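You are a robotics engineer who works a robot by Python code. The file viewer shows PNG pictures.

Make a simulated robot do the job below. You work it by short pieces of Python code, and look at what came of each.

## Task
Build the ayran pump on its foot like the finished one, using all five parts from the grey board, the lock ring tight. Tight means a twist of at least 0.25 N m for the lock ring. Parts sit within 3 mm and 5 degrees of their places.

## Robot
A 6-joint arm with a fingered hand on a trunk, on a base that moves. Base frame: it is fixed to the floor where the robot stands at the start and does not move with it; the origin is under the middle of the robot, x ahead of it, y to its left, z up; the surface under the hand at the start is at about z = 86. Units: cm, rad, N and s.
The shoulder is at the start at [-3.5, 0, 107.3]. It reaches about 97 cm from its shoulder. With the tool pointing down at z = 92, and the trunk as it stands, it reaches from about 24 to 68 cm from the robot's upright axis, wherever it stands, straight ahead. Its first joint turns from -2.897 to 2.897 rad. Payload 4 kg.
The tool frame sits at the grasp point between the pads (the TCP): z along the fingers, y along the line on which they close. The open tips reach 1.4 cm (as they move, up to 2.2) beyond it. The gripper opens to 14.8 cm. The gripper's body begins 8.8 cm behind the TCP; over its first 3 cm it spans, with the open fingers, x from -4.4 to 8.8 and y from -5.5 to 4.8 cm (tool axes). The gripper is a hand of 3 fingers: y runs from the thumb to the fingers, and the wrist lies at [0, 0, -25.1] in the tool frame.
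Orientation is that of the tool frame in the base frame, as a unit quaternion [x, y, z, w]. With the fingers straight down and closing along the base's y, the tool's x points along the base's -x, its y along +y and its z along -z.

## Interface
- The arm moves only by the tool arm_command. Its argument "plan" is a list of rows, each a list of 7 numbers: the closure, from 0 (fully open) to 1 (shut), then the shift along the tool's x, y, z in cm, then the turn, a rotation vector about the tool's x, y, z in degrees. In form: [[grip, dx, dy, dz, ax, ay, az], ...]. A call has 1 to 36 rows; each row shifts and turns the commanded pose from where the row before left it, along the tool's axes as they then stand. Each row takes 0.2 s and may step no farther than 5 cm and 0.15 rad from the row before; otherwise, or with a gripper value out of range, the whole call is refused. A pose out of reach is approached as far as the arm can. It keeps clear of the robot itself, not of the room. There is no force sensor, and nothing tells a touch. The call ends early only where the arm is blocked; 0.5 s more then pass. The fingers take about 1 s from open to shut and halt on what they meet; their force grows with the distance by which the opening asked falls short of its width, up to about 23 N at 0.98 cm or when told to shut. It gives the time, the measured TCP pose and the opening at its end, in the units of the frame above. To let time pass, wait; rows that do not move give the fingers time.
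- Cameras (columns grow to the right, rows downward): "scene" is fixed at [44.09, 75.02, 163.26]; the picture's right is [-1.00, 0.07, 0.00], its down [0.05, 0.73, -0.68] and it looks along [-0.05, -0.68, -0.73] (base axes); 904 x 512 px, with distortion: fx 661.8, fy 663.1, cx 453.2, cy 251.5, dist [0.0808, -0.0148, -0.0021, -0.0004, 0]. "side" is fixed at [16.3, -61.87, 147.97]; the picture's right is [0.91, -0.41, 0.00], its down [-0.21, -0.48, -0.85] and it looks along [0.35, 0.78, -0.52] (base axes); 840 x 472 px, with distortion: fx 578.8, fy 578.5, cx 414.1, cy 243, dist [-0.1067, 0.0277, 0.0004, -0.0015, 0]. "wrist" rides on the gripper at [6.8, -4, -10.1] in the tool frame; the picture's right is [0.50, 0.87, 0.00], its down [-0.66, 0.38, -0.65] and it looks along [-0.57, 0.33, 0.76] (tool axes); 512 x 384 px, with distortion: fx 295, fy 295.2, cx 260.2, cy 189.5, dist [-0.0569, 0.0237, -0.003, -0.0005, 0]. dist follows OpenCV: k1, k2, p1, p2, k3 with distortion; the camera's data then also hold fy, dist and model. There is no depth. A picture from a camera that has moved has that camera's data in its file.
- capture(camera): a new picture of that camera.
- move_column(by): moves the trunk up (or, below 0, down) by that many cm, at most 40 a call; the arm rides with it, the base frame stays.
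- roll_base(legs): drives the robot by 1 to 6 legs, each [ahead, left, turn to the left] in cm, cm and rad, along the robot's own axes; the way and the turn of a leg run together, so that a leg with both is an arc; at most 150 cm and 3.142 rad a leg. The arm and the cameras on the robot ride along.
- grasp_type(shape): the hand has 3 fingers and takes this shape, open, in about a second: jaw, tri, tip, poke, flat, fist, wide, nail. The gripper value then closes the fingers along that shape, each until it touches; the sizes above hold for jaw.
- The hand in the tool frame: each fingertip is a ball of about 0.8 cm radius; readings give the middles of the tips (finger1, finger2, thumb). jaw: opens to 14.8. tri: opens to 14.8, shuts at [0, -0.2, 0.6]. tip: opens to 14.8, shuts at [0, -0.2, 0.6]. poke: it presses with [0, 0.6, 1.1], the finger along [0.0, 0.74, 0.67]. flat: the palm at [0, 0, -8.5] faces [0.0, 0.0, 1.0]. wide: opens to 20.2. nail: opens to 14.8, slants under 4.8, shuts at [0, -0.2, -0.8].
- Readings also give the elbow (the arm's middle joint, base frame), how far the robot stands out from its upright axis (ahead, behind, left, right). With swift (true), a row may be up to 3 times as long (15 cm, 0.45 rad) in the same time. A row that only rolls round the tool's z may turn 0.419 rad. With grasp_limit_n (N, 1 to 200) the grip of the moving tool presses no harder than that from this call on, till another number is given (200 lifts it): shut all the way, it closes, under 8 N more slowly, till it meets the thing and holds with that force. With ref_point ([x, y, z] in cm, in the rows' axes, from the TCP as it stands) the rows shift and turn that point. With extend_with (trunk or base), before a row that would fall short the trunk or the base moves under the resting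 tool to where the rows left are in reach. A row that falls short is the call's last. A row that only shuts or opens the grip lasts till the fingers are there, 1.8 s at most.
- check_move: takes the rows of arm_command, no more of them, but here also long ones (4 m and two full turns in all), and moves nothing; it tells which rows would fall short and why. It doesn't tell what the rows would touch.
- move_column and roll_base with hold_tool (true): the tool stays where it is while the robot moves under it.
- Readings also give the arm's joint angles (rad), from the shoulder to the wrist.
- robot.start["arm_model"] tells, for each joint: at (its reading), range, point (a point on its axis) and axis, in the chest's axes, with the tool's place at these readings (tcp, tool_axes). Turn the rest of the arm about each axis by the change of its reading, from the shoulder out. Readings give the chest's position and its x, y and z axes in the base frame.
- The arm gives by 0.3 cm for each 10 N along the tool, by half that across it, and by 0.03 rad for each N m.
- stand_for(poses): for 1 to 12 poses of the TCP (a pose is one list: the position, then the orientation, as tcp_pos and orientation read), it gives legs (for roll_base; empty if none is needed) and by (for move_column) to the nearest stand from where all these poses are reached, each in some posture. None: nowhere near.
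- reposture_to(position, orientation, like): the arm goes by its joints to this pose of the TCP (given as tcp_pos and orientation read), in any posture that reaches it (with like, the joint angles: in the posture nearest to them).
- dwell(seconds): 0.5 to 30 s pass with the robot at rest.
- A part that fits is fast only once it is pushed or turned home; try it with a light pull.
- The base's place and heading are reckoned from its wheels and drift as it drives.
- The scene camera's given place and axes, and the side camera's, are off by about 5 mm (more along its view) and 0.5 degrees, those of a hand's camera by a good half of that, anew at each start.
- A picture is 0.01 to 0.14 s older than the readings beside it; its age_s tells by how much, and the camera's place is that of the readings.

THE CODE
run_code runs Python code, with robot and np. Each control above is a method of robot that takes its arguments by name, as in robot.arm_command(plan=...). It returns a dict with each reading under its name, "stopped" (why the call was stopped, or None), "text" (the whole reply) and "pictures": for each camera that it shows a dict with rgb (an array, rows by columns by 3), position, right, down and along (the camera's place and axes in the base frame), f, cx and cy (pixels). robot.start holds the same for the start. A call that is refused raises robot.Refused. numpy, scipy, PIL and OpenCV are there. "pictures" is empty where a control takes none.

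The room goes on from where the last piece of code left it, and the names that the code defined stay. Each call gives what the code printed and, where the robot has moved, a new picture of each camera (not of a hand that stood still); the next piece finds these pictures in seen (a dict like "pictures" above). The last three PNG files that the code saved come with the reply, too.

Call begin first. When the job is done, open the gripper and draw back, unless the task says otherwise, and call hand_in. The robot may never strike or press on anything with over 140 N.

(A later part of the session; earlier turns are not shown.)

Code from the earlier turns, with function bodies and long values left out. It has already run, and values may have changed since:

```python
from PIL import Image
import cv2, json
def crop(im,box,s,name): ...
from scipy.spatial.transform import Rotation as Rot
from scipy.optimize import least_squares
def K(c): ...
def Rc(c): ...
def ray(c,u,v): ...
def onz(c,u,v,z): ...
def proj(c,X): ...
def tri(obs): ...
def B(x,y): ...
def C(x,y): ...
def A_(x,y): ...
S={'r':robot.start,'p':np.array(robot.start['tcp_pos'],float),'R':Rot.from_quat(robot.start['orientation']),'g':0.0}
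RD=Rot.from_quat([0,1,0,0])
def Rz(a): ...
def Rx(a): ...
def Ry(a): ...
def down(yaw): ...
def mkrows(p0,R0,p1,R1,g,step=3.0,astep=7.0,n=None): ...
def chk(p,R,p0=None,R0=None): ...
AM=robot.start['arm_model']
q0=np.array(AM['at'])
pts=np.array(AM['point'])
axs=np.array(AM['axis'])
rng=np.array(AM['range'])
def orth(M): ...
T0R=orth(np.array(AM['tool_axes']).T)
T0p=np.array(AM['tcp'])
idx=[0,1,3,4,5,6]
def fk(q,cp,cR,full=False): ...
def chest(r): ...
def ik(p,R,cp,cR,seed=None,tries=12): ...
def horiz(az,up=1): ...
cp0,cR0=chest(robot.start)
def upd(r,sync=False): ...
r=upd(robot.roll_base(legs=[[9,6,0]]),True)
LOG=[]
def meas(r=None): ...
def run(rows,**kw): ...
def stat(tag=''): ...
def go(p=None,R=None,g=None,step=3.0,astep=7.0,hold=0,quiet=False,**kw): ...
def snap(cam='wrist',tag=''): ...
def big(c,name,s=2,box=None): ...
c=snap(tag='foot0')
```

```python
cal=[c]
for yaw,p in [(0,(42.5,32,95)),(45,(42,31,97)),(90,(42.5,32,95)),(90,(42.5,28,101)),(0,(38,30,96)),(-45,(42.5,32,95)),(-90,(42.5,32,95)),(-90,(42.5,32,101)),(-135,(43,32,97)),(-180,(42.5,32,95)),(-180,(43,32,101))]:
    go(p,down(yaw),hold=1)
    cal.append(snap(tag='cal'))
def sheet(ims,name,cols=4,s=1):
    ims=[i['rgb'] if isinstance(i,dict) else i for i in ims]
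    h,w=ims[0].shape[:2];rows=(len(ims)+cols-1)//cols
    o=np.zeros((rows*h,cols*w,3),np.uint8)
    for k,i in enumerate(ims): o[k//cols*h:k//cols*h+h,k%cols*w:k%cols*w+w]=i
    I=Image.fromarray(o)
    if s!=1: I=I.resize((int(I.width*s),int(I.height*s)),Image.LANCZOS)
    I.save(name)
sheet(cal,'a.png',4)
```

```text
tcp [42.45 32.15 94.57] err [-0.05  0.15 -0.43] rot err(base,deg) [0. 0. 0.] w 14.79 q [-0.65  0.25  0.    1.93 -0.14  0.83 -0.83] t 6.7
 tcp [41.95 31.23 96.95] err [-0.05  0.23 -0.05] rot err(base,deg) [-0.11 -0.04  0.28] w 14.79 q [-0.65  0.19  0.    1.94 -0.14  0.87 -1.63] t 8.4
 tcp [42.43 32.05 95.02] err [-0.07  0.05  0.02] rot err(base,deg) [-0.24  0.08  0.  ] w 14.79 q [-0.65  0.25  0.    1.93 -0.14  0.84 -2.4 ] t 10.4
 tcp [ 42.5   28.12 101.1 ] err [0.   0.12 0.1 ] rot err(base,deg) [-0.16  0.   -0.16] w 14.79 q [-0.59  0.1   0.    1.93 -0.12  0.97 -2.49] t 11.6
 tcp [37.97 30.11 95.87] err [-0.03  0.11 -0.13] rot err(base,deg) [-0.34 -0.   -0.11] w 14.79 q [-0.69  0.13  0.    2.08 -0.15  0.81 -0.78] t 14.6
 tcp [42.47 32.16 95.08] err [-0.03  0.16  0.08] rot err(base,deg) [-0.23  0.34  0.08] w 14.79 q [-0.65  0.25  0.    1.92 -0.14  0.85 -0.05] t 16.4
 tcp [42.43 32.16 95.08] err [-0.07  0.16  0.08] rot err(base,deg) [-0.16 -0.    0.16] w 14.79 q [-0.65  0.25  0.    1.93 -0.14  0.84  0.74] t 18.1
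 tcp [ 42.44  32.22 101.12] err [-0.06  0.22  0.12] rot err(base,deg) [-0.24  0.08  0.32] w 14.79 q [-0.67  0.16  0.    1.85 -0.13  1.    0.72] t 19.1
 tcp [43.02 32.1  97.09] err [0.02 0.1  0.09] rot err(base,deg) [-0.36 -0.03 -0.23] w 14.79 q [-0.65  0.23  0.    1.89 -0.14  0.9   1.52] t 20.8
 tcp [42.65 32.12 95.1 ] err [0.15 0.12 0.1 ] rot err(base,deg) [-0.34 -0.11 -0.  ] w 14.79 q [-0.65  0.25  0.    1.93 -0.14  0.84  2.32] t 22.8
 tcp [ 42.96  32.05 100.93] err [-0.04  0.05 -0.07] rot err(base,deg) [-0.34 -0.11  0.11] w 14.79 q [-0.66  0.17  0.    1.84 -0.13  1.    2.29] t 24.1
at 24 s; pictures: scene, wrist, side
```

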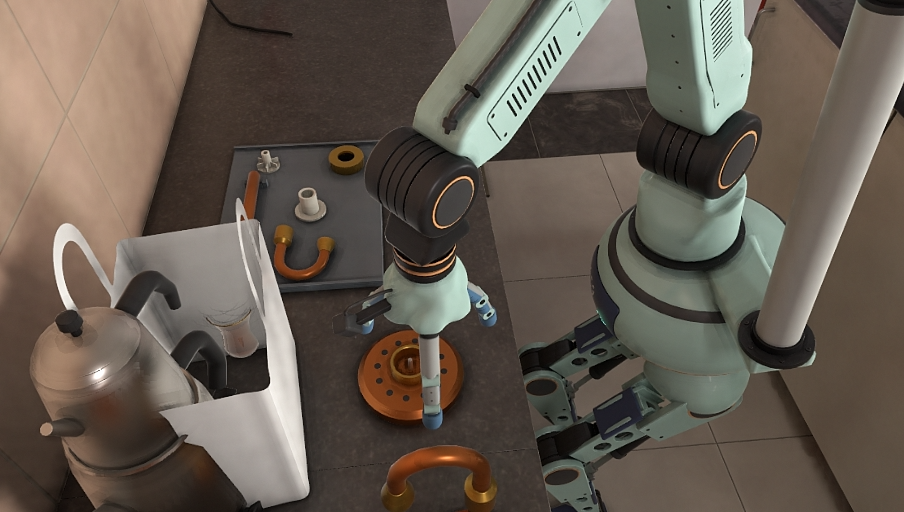

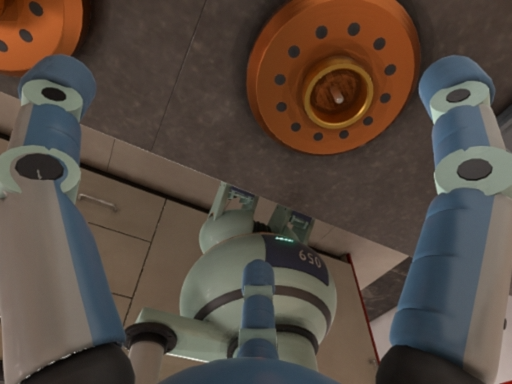

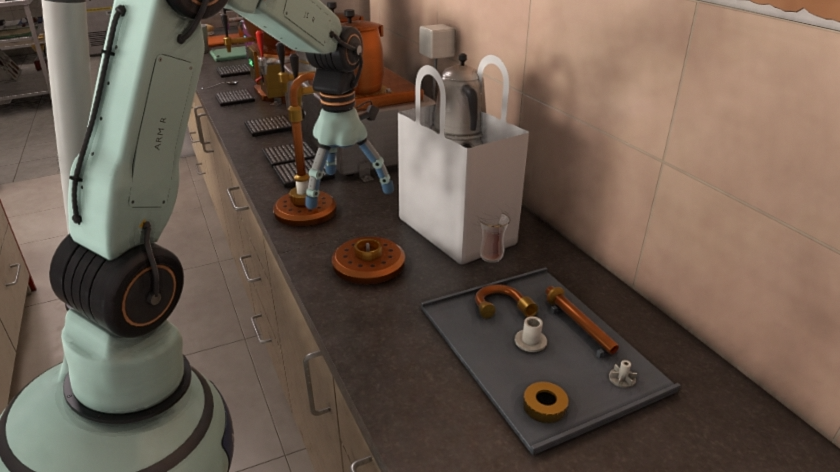

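```python
sheet(cal,'a.png',4)
print('now',tri([(seen['scene'],410,362),(seen['side'],368,245)]))
for c in cal: print(c['tcp'],c['position'],c['age_s'])
print(S['r']['text'])
```

```text
now (array([46.15, 26.76, 90.2 ]), [0.03, 0.03])
[41.63 31.38 99.85] [ 34.7   27.53 109.99] 0.024
[42.45 32.15 94.57] [ 35.57  28.24 104.86] 0.028
[41.95 31.23 96.95] [ 40.01  23.5  107.11] 0.036
[42.43 32.05 95.02] [ 46.49  25.11 105.1 ] 0.045
[ 42.5   28.12 101.1 ] [ 46.58  21.36 111.14] 0.034
[37.97 30.11 95.87] [ 31.24  26.13 106.17] 0.047
[42.47 32.16 95.08] [ 34.96  34.04 105.17] 0.038
[42.43 32.16 95.08] [ 38.52  38.99 105.26] 0.03
[ 42.44  32.22 101.12] [ 38.71  39.   111.19] 0.017
[43.02 32.1  97.09] [ 45.16  39.75 107.05] 0.042
[42.65 32.12 95.1 ] [ 49.44  36.14 105.13] 0.017
[ 42.96  32.05 100.93] [ 49.91  35.87 111.12] 0.04
clock: 24.1
tcp_pos: [42.96, 32.05, 100.93]
orientation: [1.0, 0.001, 0.001, 0.003]
width: 14.79
shape: jaw
fingertips: [[7.15, 4.04, 0.6], [-7.14, 4.07, 0.6], [-0.03, -8.2, 0.54]]
joint angles: [-0.66, 0.169, 0.0, 1.843, -0.129, 1.0, 2.295]
elbow: [19.49, 12.09, 141.69]
joints allow a turn about the tool's z of: [0.698, -5.236]
trunk travel left (down, up): [-22.5, 9.2]
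robot x, y, heading: [9.06, 5.47, -0.002]
stands out: [43.6, 30.2, 35.3, 26.0]
chest position: [2.38, 5.74, 107.67]
chest axes: [[0.9857, 0.0002, -0.1686], [-0.0002, 1.0, 0.0], [0.1686, 0.0, 0.9857]]
at 24 s; pictures: none, as the robot has not moved
```

```python
sheet(cal[:6],'s1.png',3,0.8)
sheet(cal[6:],'s2.png',3,0.8)
```

```text
at 24 s; pictures: s1.png, s2.png
```

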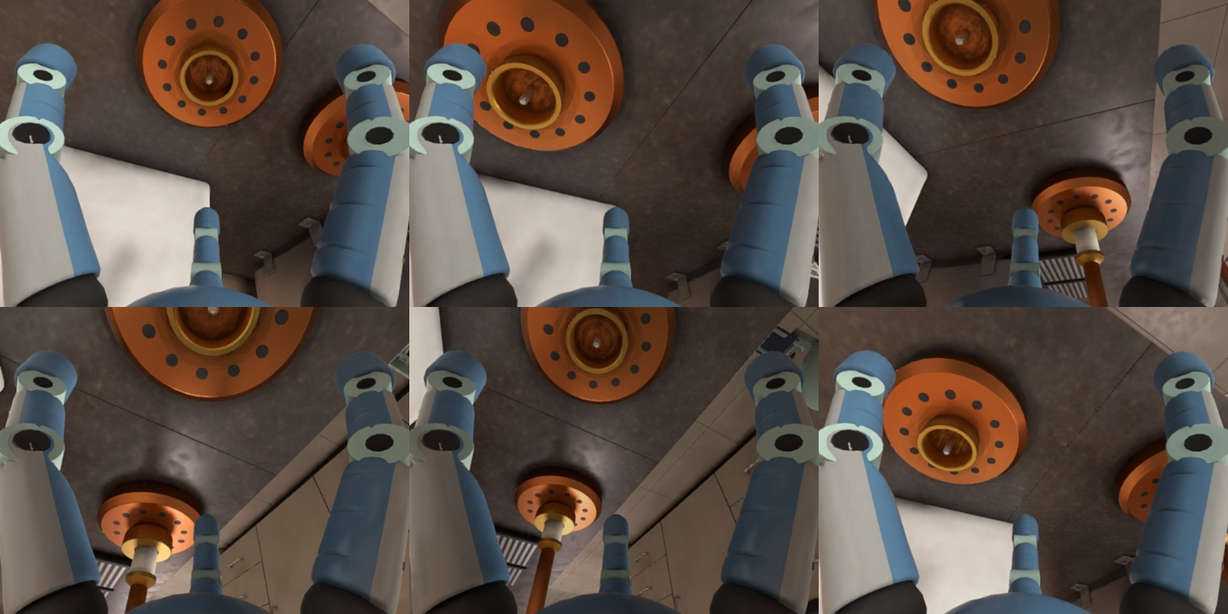

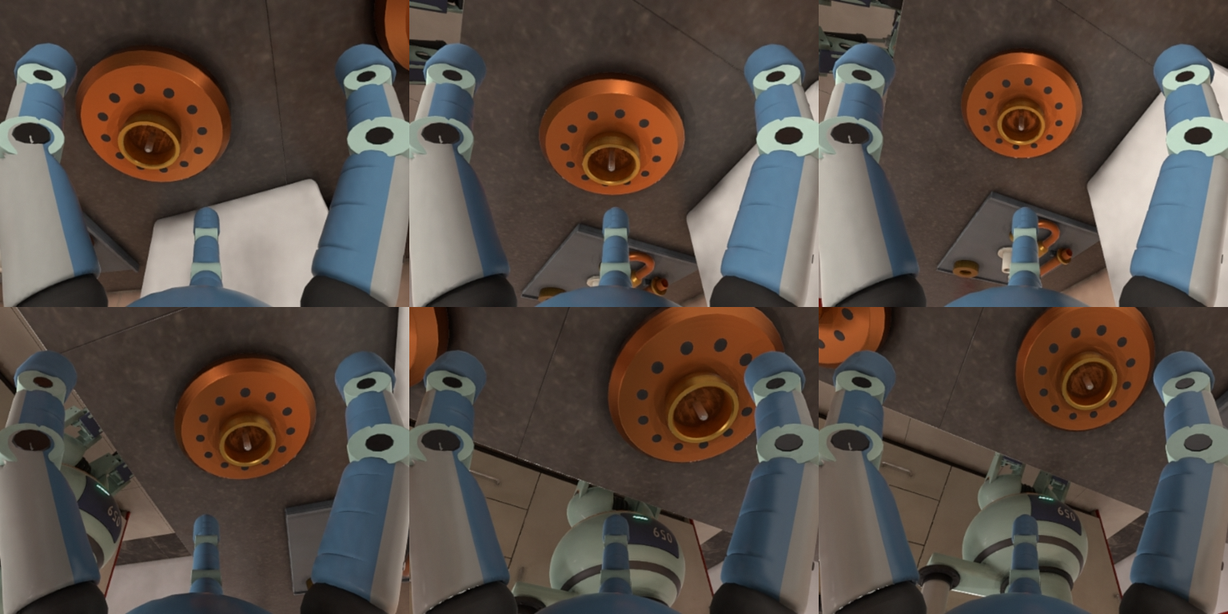

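```python
from scipy import ndimage as ndi
def holes(c,amin=12,amax=500):
    im=c['rgb'].astype(float); red=(im[...,0]-im[...,2])/(im.sum(2)+20)
    red=ndi.gaussian_filter(red,0.6)
    m=red<0.22
    lab,n=ndi.label(m);out=[]
    for i,sl in enumerate(ndi.find_objects(lab)):
        a=(lab[sl]==i+1);A=a.sum()
        if A<amin or A>amax: continue
        if sl[0].start<2 or sl[1].start<2 or sl[0].stop>im.shape[0]-2 or sl[1].stop>im.shape[1]-2: continue
        M=lab==i+1;D=ndi.binary_dilation(M,iterations=2);ring=ndi.binary_dilation(M,iterations=4)&~D
        if np.percentile(red[ring],10)<0.27: continue
        if im[M].mean()>100: continue
        Rr=im[...,0];bg=np.median(Rr[ring]);fg=np.median(Rr[ndi.binary_erosion(M)]) if ndi.binary_erosion(M).any() else Rr[M].min()
        if bg-fg<15: continue
        w=np.clip((bg-Rr)/(bg-fg),0,1)*D; w[w<0.15]=0
        yy,xx=np.nonzero(D);ww=w[yy,xx];out.append([(xx*ww).sum()/ww.sum(),(yy*ww).sum()/ww.sum(),A])
    return np.array(out).reshape(-1,3)
def fitcirc(XY):
    A=np.c_[2*XY,np.ones(len(XY))];s=np.linalg.lstsq(A,(XY**2).sum(1),rcond=None)[0];return s[:2],np.sqrt(s[2]+s[:2]@s[:2])
for c in cal:
    h=holes(c);X=np.array([onz(c,u,v,88.1) for u,v,a in h]);k=np.linalg.norm(X[:,:2]-[44.5,29],axis=1)<10
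    c['h']=h[k];ce,rr=fitcirc(X[k,:2]);ang=np.degrees(np.angle(np.exp(12j*np.arctan2(*(X[k,:2]-ce).T[::-1])).mean()))/12
    print(len(h),k.sum(),ce,round(rr,2),round(ang,1))
```

```text
16 12 [42.34 32.01] 4.45 -10.0
10 10 [45.79 26.54] 4.47 -9.6
9 7 [45.63 26.83] 4.45 -9.6
9 6 [45.19 26.71] 4.45 -9.5
8 8 [45.32 26.91] 4.43 -9.7
12 10 [46.04 26.43] 4.45 -9.5
11 11 [45.87 25.81] 4.48 -9.6
10 10 [45.54 25.64] 4.49 -9.6
11 11 [45.61 25.86] 4.44 -9.6
12 12 [45.14 25.85] 4.44 -9.6
10 10 [44.84 26.18] 4.46 -9.8
14 12 [44.88 26.04] 4.43 -9.6
at 24 s; pictures: none, as the robot has not moved
```

```python
CN_p=np.array([6.8,-4,-10.1])
CN_R=Rot.from_matrix(orth(np.mean([c['R'].inv().as_matrix()@Rc(c) for c in cal],0)))
print(CN_R.as_matrix().T.round(4).tolist(), np.mean([c['R'].inv().apply(c['position']-c['tcp']) for c in cal],0))
HE={'dp':np.zeros(3),'dr':np.zeros(3)}
def toolpose(c,src):
    if src=='cmd': return c['cmd']
    if src=='meas': return c['tcp'],c['R']
    if src=='cam':
        R=Rot.from_matrix(Rc(c))*CN_R.inv(); return c['position']-R.apply(CN_p),R
    if src=='avg':
        a=toolpose(c,'cam');b=toolpose(c,'meas')
        return (a[0]+b[0])/2,a[1]*Rot.from_rotvec((a[1].inv()*b[1]).as_rotvec()/2)
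def camat(c,p,R,dp=None,dr=None):
    dp=HE['dp'] if dp is None else dp;dr=HE['dr'] if dr is None else dr
    M=(R*Rot.from_rotvec(dr,degrees=True)*CN_R).as_matrix()
    d=dict(c);d.update(position=p+R.apply(CN_p+dp),right=M[:,0],down=M[:,1],along=M[:,2]);return d
def holepts(f):
    a=np.radians(f[4]+30*np.arange(12));return np.c_[f[0]+f[3]*np.cos(a),f[1]+f[3]*np.sin(a),np.full(12,f[2])]
def assoc(c,f):
    X=np.array([onz(c,u,v,88.1) for u,v,a in c['h']]);ce,_=fitcirc(X[:,:2])
    c['hi']=np.round((np.degrees(np.arctan2(*(X[:,:2]-ce).T[::-1]))-f[4])/30).astype(int)%12
f0=np.array([45.4,26.2,88.1,4.45,-9.6])
for c in cal: assoc(c,f0)
def ba(cs,src,free=True,sp=0.08,sr=0.12):
    n=len(cs)
    def res(x):
        o=[];H=holepts(x[6:11])
        for i,c in enumerate(cs):
            p,R=toolpose(c,src);e=x[11+6*i:17+6*i]
            d=camat(c,p+e[:3],Rot.from_rotvec(e[3:],degrees=True)*R,x[:3],x[3:6])
            o+=[((proj(d,H[c['hi']])-c['h'][:,:2])/0.2).ravel(),e[:3]/sp,e[3:]/sr]
        o+=[x[:3]/0.3,x[3:6]/0.3]
        return np.concatenate(o)
    o=least_squares(res,np.r_[np.zeros(6),f0,np.zeros(6*n)],loss='soft_l1',f_scale=2)
    cov=np.linalg.inv(o.jac.T@o.jac)
    E=o.x[11:].reshape(n,6)
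    print(src,'cost',round(o.cost,1),'he',o.x[:6],'foot',o.x[6:11],'\n sd',np.sqrt(np.diag(cov))[:11],'E rms',E.std(0))
    return o.x,E
for src in ['cmd','meas','cam','avg']:
    x,E=ba(cal[1:],src)
print(E)
```

```text
[[0.4998, 0.8661, 0.0003], [-0.6554, 0.3784, -0.6537], [-0.5663, 0.3265, 0.7568]] [  6.84  -3.94 -10.13]
cmd cost 54.2 he [ 0.34  0.03  0.    0.03  0.08 -0.03] foot [45.24 26.38 88.55  4.33 -9.61] 
 sd [0.08 0.06 0.3  0.07 0.08 0.28 0.04 0.05 0.35 0.04 0.29] E rms [0.02 0.04 0.09 0.04 0.05 0.13]
meas cost 47.7 he [ 0.34 -0.01 -0.01  0.05  0.12 -0.1 ] foot [45.25 26.46 88.47  4.35 -9.5 ] 
 sd [0.08 0.06 0.3  0.07 0.08 0.29 0.05 0.06 0.35 0.04 0.29] E rms [0.06 0.04 0.08 0.05 0.04 0.06]
cam cost 47.2 he [ 0.23 -0.05 -0.01  0.02  0.13 -0.15] foot [45.3  26.45 88.64  4.32 -9.46] 
 sd [0.08 0.07 0.3  0.07 0.08 0.3  0.05 0.05 0.34 0.04 0.3 ] E rms [0.06 0.08 0.05 0.03 0.02 0.05]
avg cost 42.1 he [ 0.28 -0.03 -0.01  0.03  0.13 -0.12] foot [45.28 26.45 88.55  4.34 -9.48] 
 sd [0.08 0.06 0.3  0.07 0.08 0.29 0.05 0.05 0.34 0.04 0.3 ] E rms [0.04 0.05 0.05 0.04 0.03 0.04]
[[ 0.05 -0.06  0.06 -0.01  0.02  0.02]
 [-0.   -0.07 -0.01 -0.04 -0.   -0.04]
 [ 0.05  0.01  0.02  0.01  0.01 -0.05]
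 [-0.07 -0.02 -0.06 -0.    0.04  0.04]
 [-0.03  0.04  0.08  0.04 -0.02 -0.01]
 [ 0.02  0.08 -0.02  0.06  0.02  0.07]
 [ 0.03  0.02 -0.07 -0.01 -0.03  0.03]
 [-0.   -0.04 -0.04  0.   -0.03 -0.03]
 [-0.02  0.02  0.04  0.08  0.05  0.01]
 [-0.06 -0.03 -0.03  0.06  0.03  0.01]
 [ 0.02  0.06  0.02 -0.01  0.02 -0.02]]
at 24 s; pictures: none, as the robot has not moved
```

```python
def addcal(c):
    h=holes(c);X=np.array([onz(c,u,v,88.3) for u,v,a in h]).reshape(-1,3);k=np.abs(np.linalg.norm(X[:,:2]-[45.3,26.4],axis=1)-4.4)<1.6
    c['h']=h[k]
    if k.sum()>=5: assoc(c,f0);cal.append(c)
    print('holes',k.sum())
for p,R in [((44,26,100),Ry(-25)*down(-180)),((44,26,100),Rx(25)*down(-180)),((44,25,100),Rx(28)*down(-90)),((43,26,100),Ry(-25)*down(-90)),((41,25,100),Ry(-20)*down(0)),((44,24,100),Rx(20)*down(0)),((43,30,103),down(45))]:
    go(p,R,hold=1);addcal(snap(tag='cal'))
sheet(cal[12:],'s1.png',3,0.8)
go((41,36,104),down(55),hold=1);cf1=snap(tag='fin');big(cf1,'a1.png')
```

```text
tcp [ 44.01  26.04 100.11] err [0.01 0.04 0.11] rot err(base,deg) [-0.11 -0.29 -0.02] w 14.79 q [-0.68 -0.04  0.    2.25 -0.74  0.57  2.82] t 25.2
holes 12
 tcp [ 43.97  26.12 100.14] err [-0.03  0.12  0.14] rot err(base,deg) [-0.18 -0.22 -0.05] w 14.79 q [-0.27  0.04  0.    2.09  0.53  0.79  1.47] t 27.0
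holes 12
 tcp [ 43.91  24.99 100.  ] err [-0.09 -0.01 -0.  ] rot err(base,deg) [-0.18 -0.06  0.24] w 14.79 q [-0.21  0.04  0.    2.11  0.62  0.82 -0.23] t 30.0
holes 12
 tcp [ 42.92  26.11 100.08] err [-0.08  0.11  0.08] rot err(base,deg) [-0.08 -0.08 -0.02] w 14.79 q [-0.7  -0.06  0.    2.28 -0.76  0.57  1.28] t 31.8
holes 9
 tcp [ 41.04  25.18 100.06] err [0.04 0.18 0.06] rot err(base,deg) [-0.25 -0.15  0.07] w 14.79 q [-0.68 -0.09  0.    2.28 -0.58  0.61 -0.46] t 34.8
holes 11
 tcp [ 43.91  24.13 100.1 ] err [-0.09  0.13  0.1 ] rot err(base,deg) [-0.19 -0.23 -0.04] w 14.79 q [-0.27  0.04  0.    2.08  0.4   0.81 -1.58] t 36.3
holes 12
 tcp [ 42.88  30.06 103.08] err [-0.12  0.06  0.08] rot err(base,deg) [0.11 0.04 0.28] w 14.79 q [-0.63  0.12  0.    1.85 -0.11  1.04 -1.68] t 38.4
holes 7
 tcp [ 40.95  35.9  104.  ] err [-0.05 -0.1   0.  ] rot err(base,deg) [-0.36 -0.06 -0.23] w 14.79 q [-0.77  0.17  0.    1.77 -0.14  1.09 -1.7 ] t 39.5
at 39 s; pictures: scene, wrist, side, s1.png, a1.png
```

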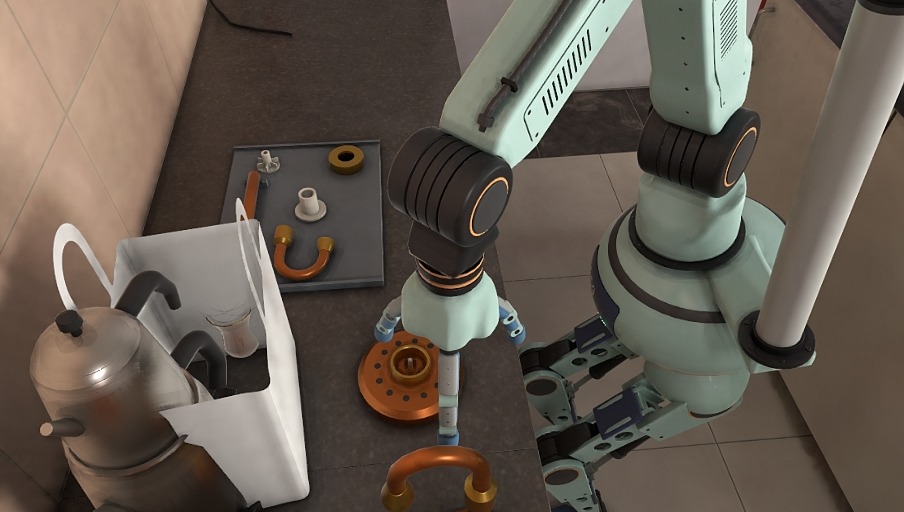

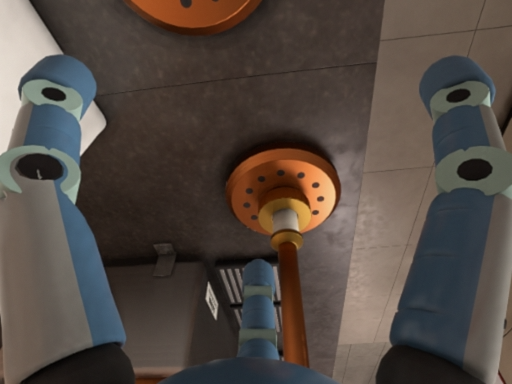

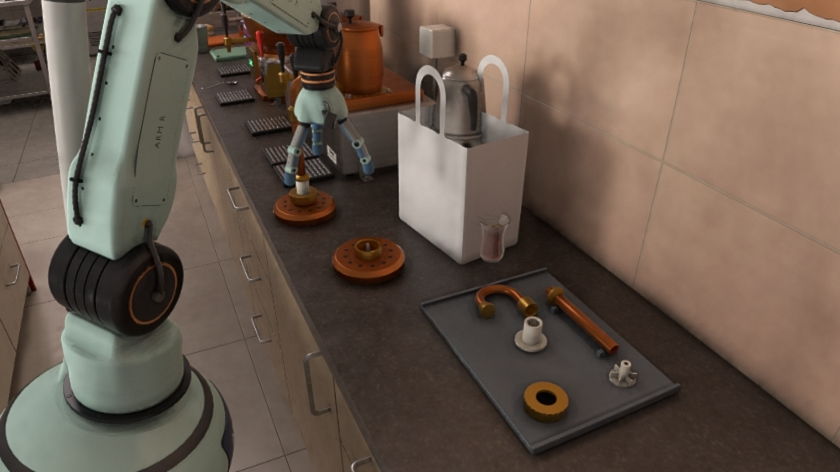

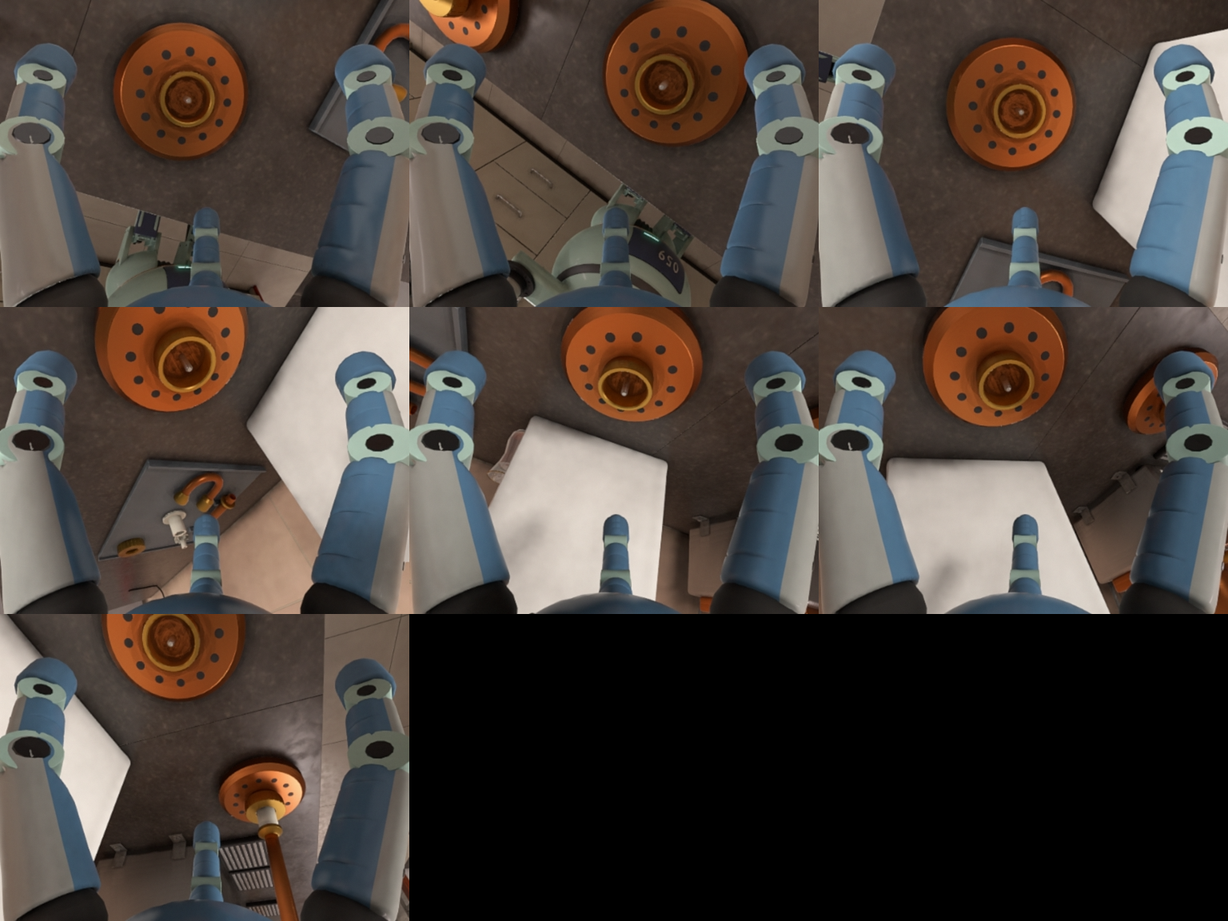

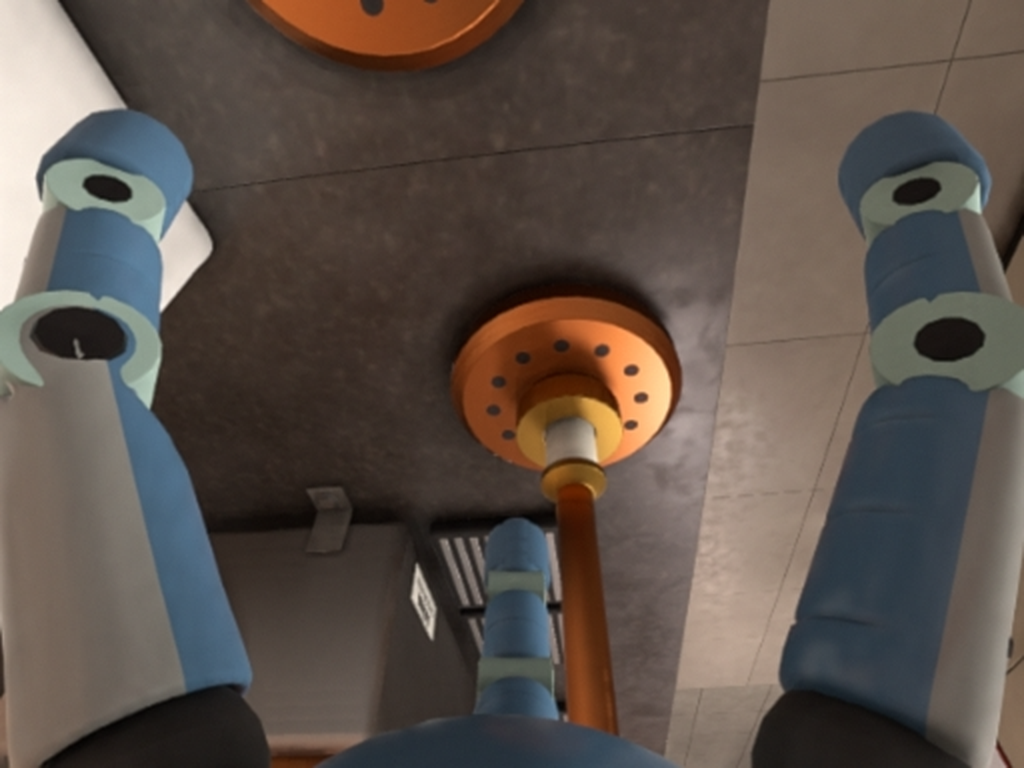

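```python
for src in ['cmd','meas','avg']:
    x,E=ba(cal[1:],src)
HE['dp']=x[:3].copy();HE['dr']=x[3:6].copy();FOOT=x[6:11].copy()
def fix(c,src='avg'): return camat(c,*toolpose(c,src))
calf=[]
for c,e in zip(cal[1:],E):
    p,R=toolpose(c,'avg');calf.append(camat(c,p+e[:3],Rot.from_rotvec(e[3:],degrees=True)*R))
def circ(ce,r,n=90,ax=(0,0,1)):
    ax=np.array(ax,float);ax/=np.linalg.norm(ax);u=np.cross(ax,[1,0,0]) if abs(ax[0])<.9 else np.cross(ax,[0,1,0]);u/=np.linalg.norm(u);v=np.cross(ax,u)
    a=np.linspace(0,2*np.pi,n,endpoint=False);return np.array(ce)+r*(np.outer(np.cos(a),u)+np.outer(np.sin(a),v))
def ov(c,sets,box=None,s=4,ce=None,half=60,gam=1.0):
    if box is None:
        u=proj(c,ce)[0];box=(int(u[0]-half),int(u[1]-half),int(u[0]-half)+2*half,int(u[1]-half)+2*half)
    im=c['rgb'] if gam==1 else (255*(c['rgb']/255.)**gam).astype(np.uint8)
    I=np.array(Image.fromarray(im).crop(box).resize(((box[2]-box[0])*s,(box[3]-box[1])*s),Image.BICUBIC))
    cols=[(0,255,0),(0,255,255),(255,0,255),(255,255,0),(255,0,0),(80,80,255)]
    for k,X in enumerate(sets):
        for u,v in proj(c,X):
            cv2.circle(I,(int(round(((u-box[0]+.5)*s-.5)*16)),int(round(((v-box[1]+.5)*s-.5)*16))),16,cols[k%6],-1,cv2.LINE_AA,4)
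    return I
F=FOOT[:2]
sheet([ov(c,[circ([*F,90.4],2.5,30),circ([*F,90.4],2.15,30),[[*F,90.4]]],ce=[*F,89.5],half=65,s=4,gam=.7) for c in [calf[0],calf[4],calf[6],calf[7],calf[9],calf[13]]],'s1.png',3)
cf=fix(cf1);h=holes(cf,6);X=np.array([onz(cf,u,v,FOOT[2]) for u,v,a in h]);k=np.linalg.norm(X[:,:2]-[40,52],axis=1)<6
ce,rr=fitcirc(X[k,:2]);print('finished',k.sum(),ce,rr,np.degrees(np.angle(np.exp(12j*np.arctan2(*(X[k,:2]-ce).T[::-1])).mean()))/12);FIN=ce
```

```text
cmd cost 80.1 he [ 0.39 -0.03 -0.13  0.03  0.09 -0.19] foot [45.3  26.34 88.54  4.36 -9.46] 
 sd [0.05 0.05 0.12 0.06 0.06 0.2  0.03 0.03 0.1  0.02 0.19] E rms [0.03 0.04 0.09 0.05 0.04 0.12]
meas cost 71.6 he [ 0.41 -0.06 -0.22  0.03  0.13 -0.07] foot [45.28 26.41 88.54  4.39 -9.53] 
 sd [0.05 0.05 0.12 0.06 0.06 0.19 0.03 0.03 0.1  0.02 0.19] E rms [0.06 0.04 0.07 0.04 0.04 0.06]
avg cost 64.9 he [ 0.35 -0.08 -0.16  0.03  0.14 -0.12] foot [45.31 26.4  88.55  4.37 -9.48] 
 sd [0.05 0.05 0.12 0.06 0.06 0.19 0.03 0.03 0.1  0.02 0.19] E rms [0.05 0.04 0.06 0.03 0.03 0.04]
finished 6 [39.59 51.73] 4.332841973737687 1.491006565886348
at 39 s; pictures: s1.png
```

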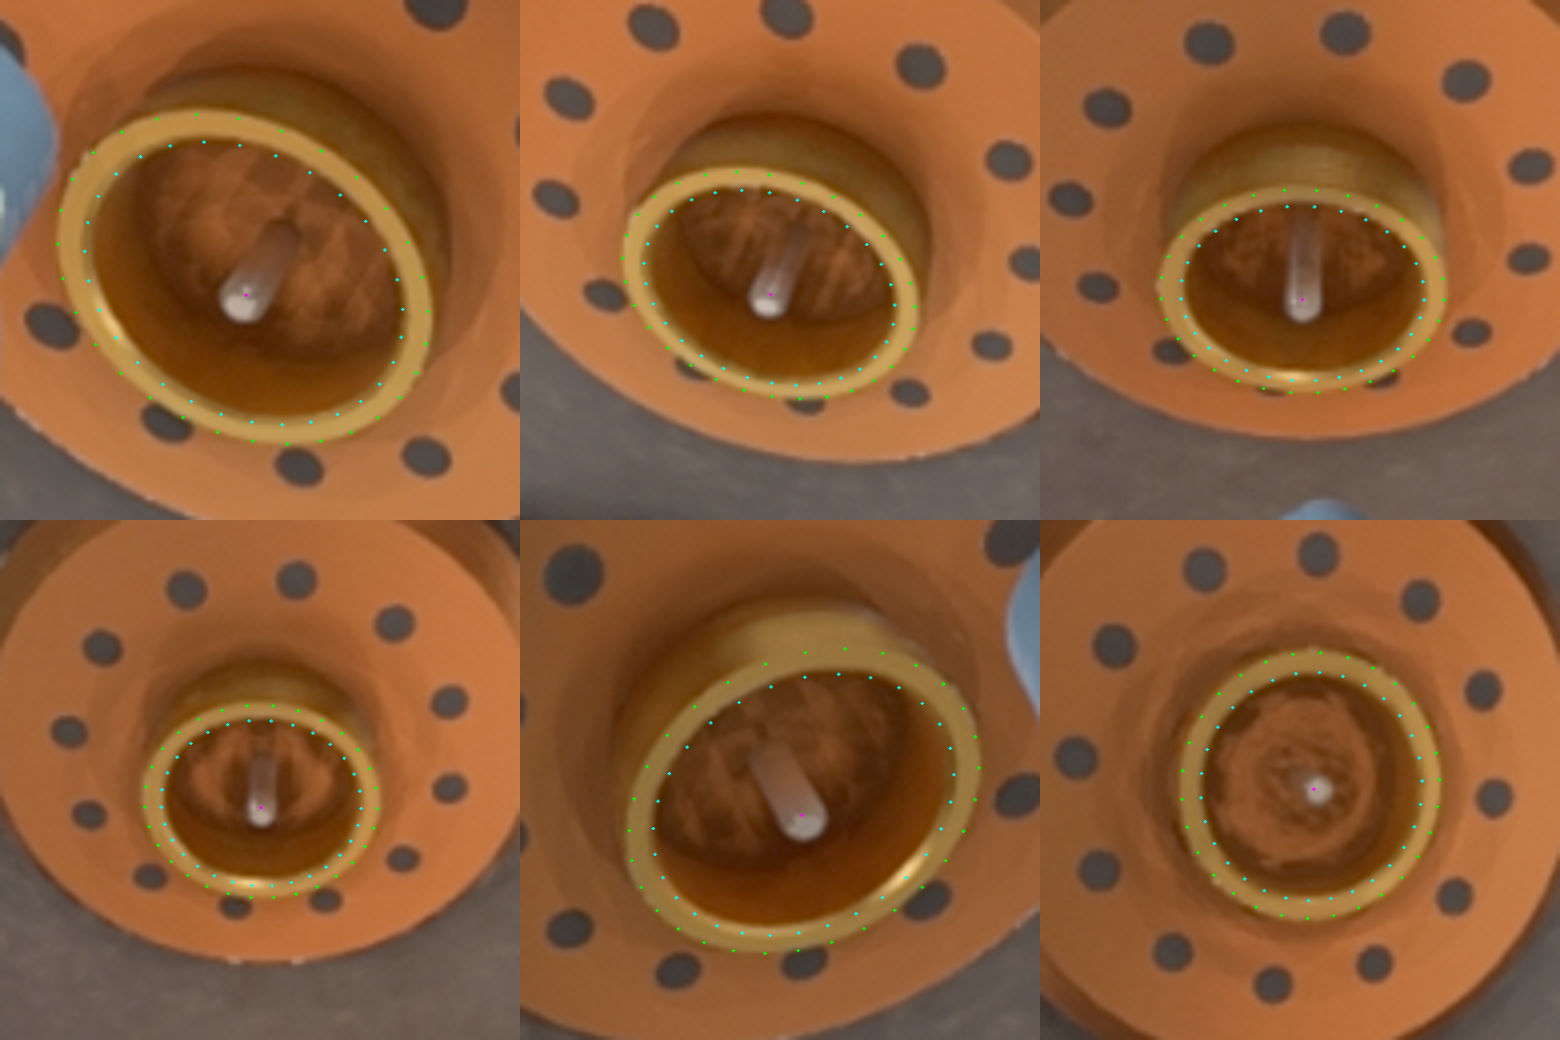

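```python
go((42,22,106),down(20));go((52,0,104),down(0))
V={}
for nm,p,R in [('ring0',(54.5,-18.5,95),down(0)),('cov0',(60,-6,97),down(0)),('imp0',(68.5,-18.5,95),down(0)),('imp1',(68.5,-17,95),down(-70)),('cov1',(61,-4,97),down(-90)),('ring1',(55.5,-16.5,95),down(-90))]:
    go(p,R,hold=1);V[nm]=snap(tag=nm)
sheet(list(V.values()),'s1.png',3,1)
```

```text
tcp [ 41.81  22.11 105.98] err [-0.19  0.11 -0.02] rot err(base,deg) [ 0.02 -0.11  0.15] w 14.79 q [-0.47 -0.05  0.    1.96 -0.09  1.08 -1.42] t 40.9
 tcp [ 51.78   0.26 104.03] err [-0.22  0.26  0.03] rot err(base,deg) [-0.11 -0.11 -0.11] w 14.79 q [ 0.13  0.12  0.    1.77  0.02  1.08 -1.71] t 43.2
 tcp [ 54.29 -18.27  95.09] err [-0.21  0.23  0.09] rot err(base,deg) [-0.23 -0.23 -0.11] w 14.79 q [ 0.48  0.43  0.    1.58  0.09  0.97 -2.1 ] t 45.2
 tcp [59.99 -5.83 96.94] err [-0.01  0.17 -0.06] rot err(base,deg) [-0.23 -0.11 -0.  ] w 14.79 q [ 0.22  0.43  0.    1.51  0.04  1.04 -1.81] t 46.7
 tcp [ 68.52 -18.21  95.22] err [0.02 0.29 0.22] rot err(base,deg) [-0.11 -0.11  0.  ] w 14.79 q [ 0.38  0.82  0.    0.83  0.07  1.32 -1.96] t 48.5
 tcp [ 68.63 -16.81  95.12] err [0.13 0.19 0.12] rot err(base,deg) [-0.09  0.07  0.04] w 14.79 q [ 0.36  0.8   0.    0.88  0.06  1.3  -0.72] t 51.0
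 tcp [61.03 -3.72 97.07] err [0.03 0.28 0.07] rot err(base,deg) [-0.   -0.    0.16] w 14.79 q [ 0.18  0.45  0.    1.47  0.03  1.06 -0.2 ] t 52.8
 tcp [ 55.62 -16.24  95.07] err [0.12 0.26 0.07] rot err(base,deg) [0.08 0.08 0.16] w 14.79 q [ 0.43  0.44  0.    1.57  0.08  0.99 -0.48] t 54.3
at 54 s; pictures: scene, wrist, side, s1.png
```

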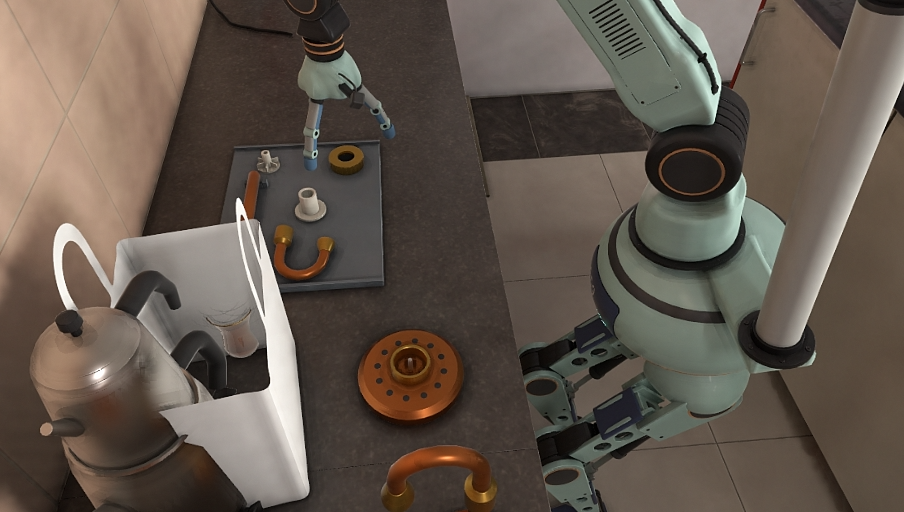

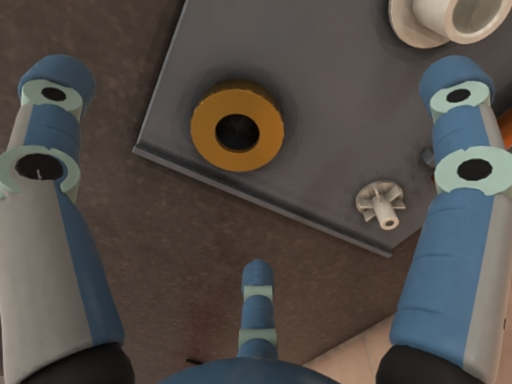

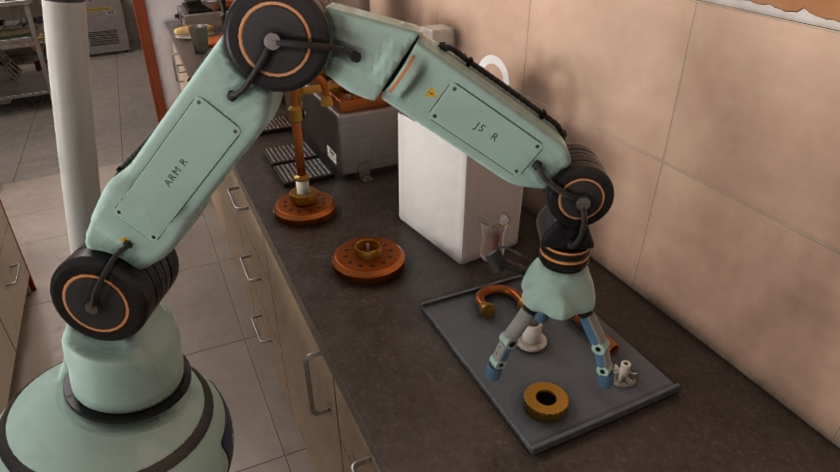

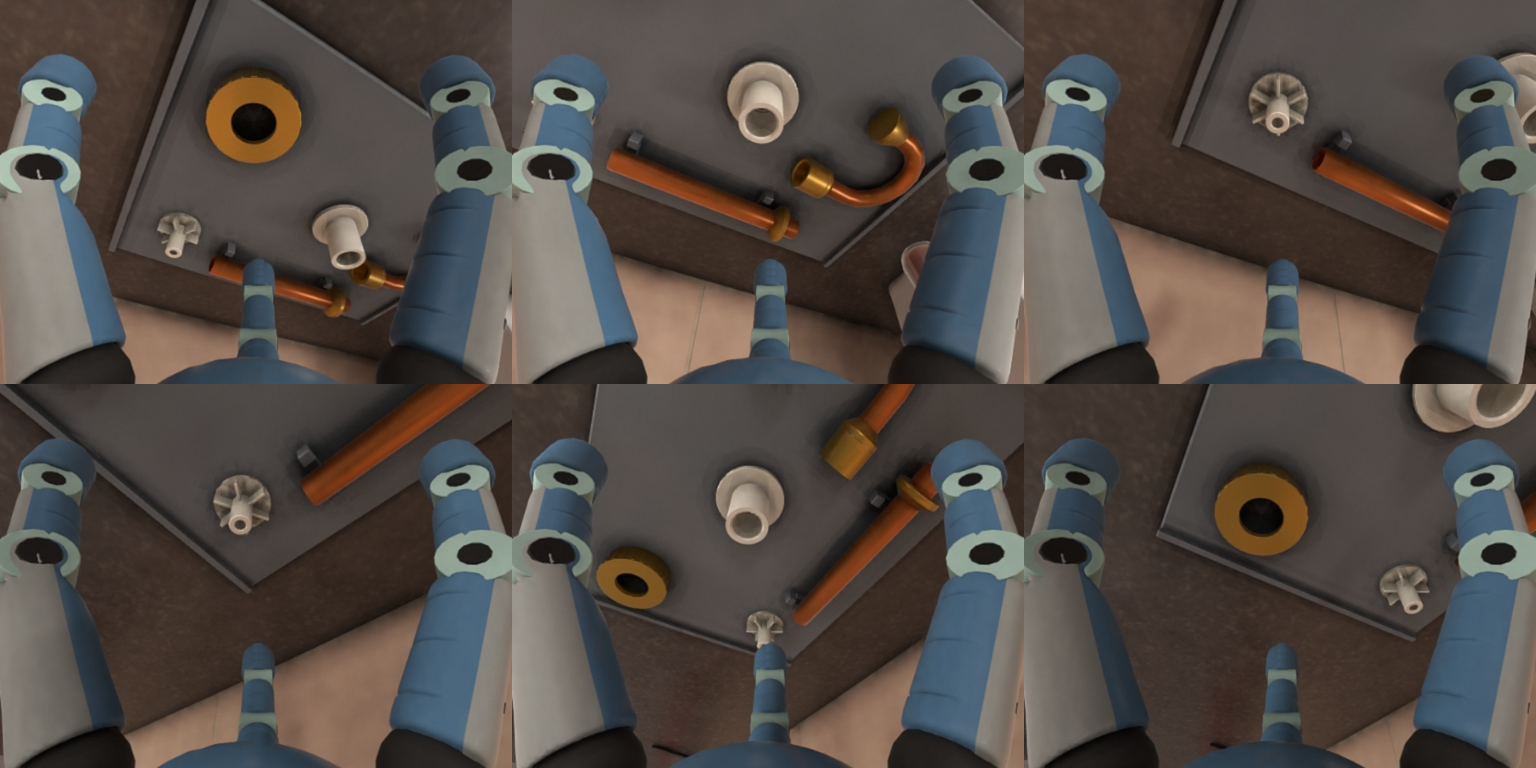

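```python
W={k:fix(v) for k,v in V.items()}
print('imp',tri([(W['imp0'],254,123.5),(W['imp1'],239.5,139.5),(W['ring0'],174,252),(W['ring1'],388.5,223.5)]))
print('cov',tri([(W['cov0'],249.5,121),(W['cov1'],234,141.5),(W['ring0'],348.5,258)]))
print('ring',tri([(W['ring0'],253.5,123),(W['ring1'],237,132),(W['cov1'],119,200)]))
def edgepts(c,X,N,sign=0,w=3.0,chan=None):
    # X: 3d points on edge, N: 3d outward normals. returns measured px points and px normals
    im=c['rgb'].astype(float);g=im.mean(2) if chan is None else chan(im)
    g=ndi.gaussian_filter(g,0.5)
    u=proj(c,X);n=proj(c,X+0.02*N)-u;n/=np.linalg.norm(n,axis=1)[:,None]
    ts=np.arange(-w,w+.01,.1);out=[];st=[]
    for a,b in zip(u,n):
        pp=a+ts[:,None]*b;v=ndi.map_coordinates(g,[pp[:,1],pp[:,0]],order=3,mode='nearest',prefilter=False)
        d=np.gradient(v,.1);d=np.abs(d) if sign==0 else d*sign;k=d.argmax();out.append(a+ts[k]*b);st.append(d[k] if 0<k<len(ts)-1 else 0)
    return np.array(out),n,np.array(st)
def fitc(cs,ce,r,sign=0,fixz=False,fixr=False,minst=4,chan=None,sel=None,ws=(4,2.5,1.5)):
    x=np.r_[ce,r].astype(float);x0=x.copy();U=circ([0,0,0],1,72)
    for w in ws:
        D=[]
        for c in cs:
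            m,n,st=edgepts(c,x[:3]+x[3]*U,U,sign,w,chan);k=(st>minst)&(m[:,0]>2)&(m[:,1]>2)&(m[:,0]<c['rgb'].shape[1]-3)&(m[:,1]<c['rgb'].shape[0]-3)
            if sel is not None: k&=sel(c,x[:3],U)
            if k.sum()>2: D.append((c,U[k],m[k],n[k]))
        def res(y): return np.concatenate([((proj(c,y[:3]+y[3]*u)-m)*n).sum(1) for c,u,m,n in D]+[[1000*fixz*(y[2]-x0[2]),1000*fixr*(y[3]-x0[3])]])
        o=least_squares(res,x,loss='soft_l1',f_scale=.4);x=o.x
    print('circle',x.round(3).tolist(),'n',len(o.fun),'med',np.median(np.abs(o.fun)).round(2))
    return x
sheet([ov(W[k],[],ce=ce,half=55,s=4,gam=.8) for k,ce in [('imp0',[69.4,-18.5,88]),('cov0',[61.2,-6,89]),('ring0',[55.6,-18.3,88]),('imp1',[69.4,-18.5,88]),('cov1',[61.2,-6,89]),('ring1',[55.6,-18.3,88])]],'s1.png',3)
```

```text
imp (array([ 68.69, -18.49,  89.84]), [0.1, 0.06, 0.06, 0.12])
cov (array([60.62, -6.18, 90.88]), [0.07, 0.02, 0.08])
ring (array([ 55.13, -18.2 ,  88.37]), [0.06, 0.06, 0.11])
at 54 s; pictures: s1.png
```

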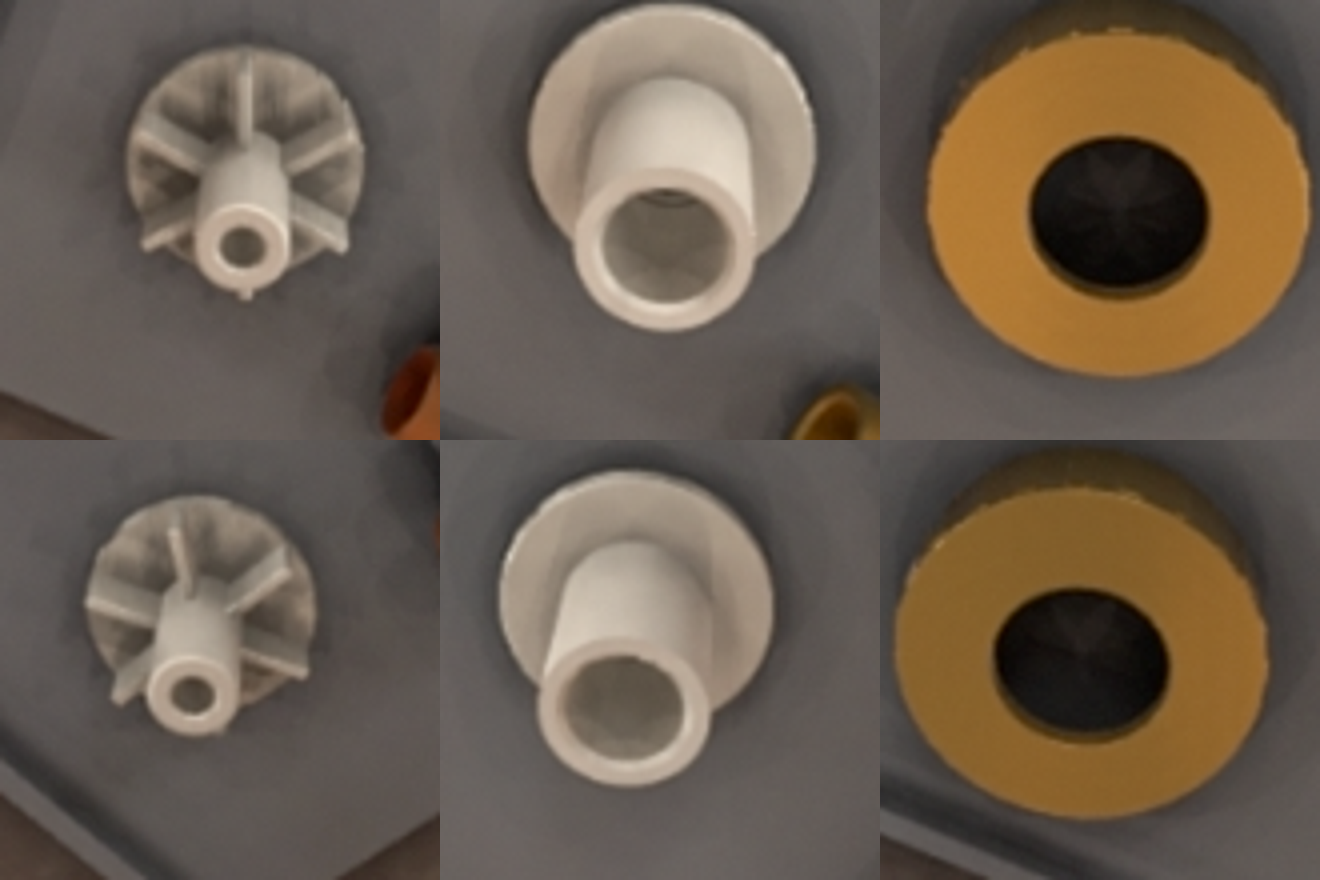

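```python
near=lambda c,ce,U:(U@((c['position']-ce)*[1,1,0]))/np.linalg.norm((c['position']-ce)[:2])>-0.3
far=lambda c,ce,U:(U@((c['position']-ce)*[1,1,0]))/np.linalg.norm((c['position']-ce)[:2])<0.2
def coax(c,ctop,rin,rout,rb,zb,nm):
    a=fitc([c],ctop,rin,sign=1,fixz=True)
    if rout: b=fitc([c],a[:3],rout,sign=-1,fixz=True,sel=far,ws=(2,1.5))
    # scan base disc along the same axis
    best=[]
    U=circ([0,0,0],1,72);k=near(c,a[:3],U);U=U[k]
    x=np.array([zb,rb])
    for w in (5,3,2):
        m,n,st=edgepts(c,np.r_[a[:2],x[0]]+x[1]*U,U,-1,w);kk=st>3
        x=least_squares(lambda y:((proj(c,np.r_[a[:2],y[0]]+y[1]*U[kk])-m[kk])*n[kk]).sum(1),x,loss='soft_l1',f_scale=.4).x
    print(nm,'base z,r',x)
    return [circ(a[:3],a[3],20),circ(np.r_[a[:2],x[0]],x[1],40)]
ims=[]
for k in ['imp0','imp1']:
    ims.append(ov(W[k],coax(W[k],[68.69,-18.49,89.84],.33,.68,1.95,86.6,k),ce=[68.7,-18.5,88],half=55))
for k in ['cov0','cov1']:
    ims.append(ov(W[k],coax(W[k],[60.62,-6.18,90.88],.98,1.35,2.5,86.8,k),ce=[60.6,-6.2,89],half=55))
for k in ['ring0','ring1']:
    a=fitc([W[k]],[55.13,-18.2,88.37],1.42,sign=1,fixz=True);b=fitc([W[k]],[55.13,-18.2,88.37],3.05,sign=-1,fixz=True)
    ims.append(ov(W[k],[circ(a[:3],a[3],30),circ(b[:3],b[3],40),circ([*b[:2],86.4],b[3],40)],ce=[55.1,-18.2,88],half=55))
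sheet(ims,'s1.png',3)
```

```text
circle [68.733, -18.488, 89.84, 0.334] n 74 med 0.09
circle [68.747, -18.482, 89.84, 0.694] n 40 med 0.07
imp0 base z,r [87.06  1.94]
circle [68.751, -18.463, 89.84, 0.331] n 74 med 0.02
circle [68.751, -18.467, 89.84, 0.695] n 42 med 0.01
imp1 base z,r [87.04  1.93]
circle [60.642, -6.169, 90.88, 0.978] n 72 med 0.09
circle [60.714, -6.15, 90.88, 1.39] n 43 med 0.05
cov0 base z,r [87.36  2.51]
circle [60.618, -6.098, 90.88, 0.981] n 73 med 0.1
circle [60.668, -6.177, 90.88, 1.386] n 43 med 0.04
cov1 base z,r [87.33  2.51]
circle [55.267, -18.178, 88.37, 1.459] n 74 med 0.1
circle [55.26, -18.187, 88.37, 3.028] n 74 med 0.11
circle [55.213, -18.389, 88.37, 1.454] n 74 med 0.1
circle [55.207, -18.38, 88.37, 3.027] n 74 med 0.09
at 54 s; pictures: s1.png
```

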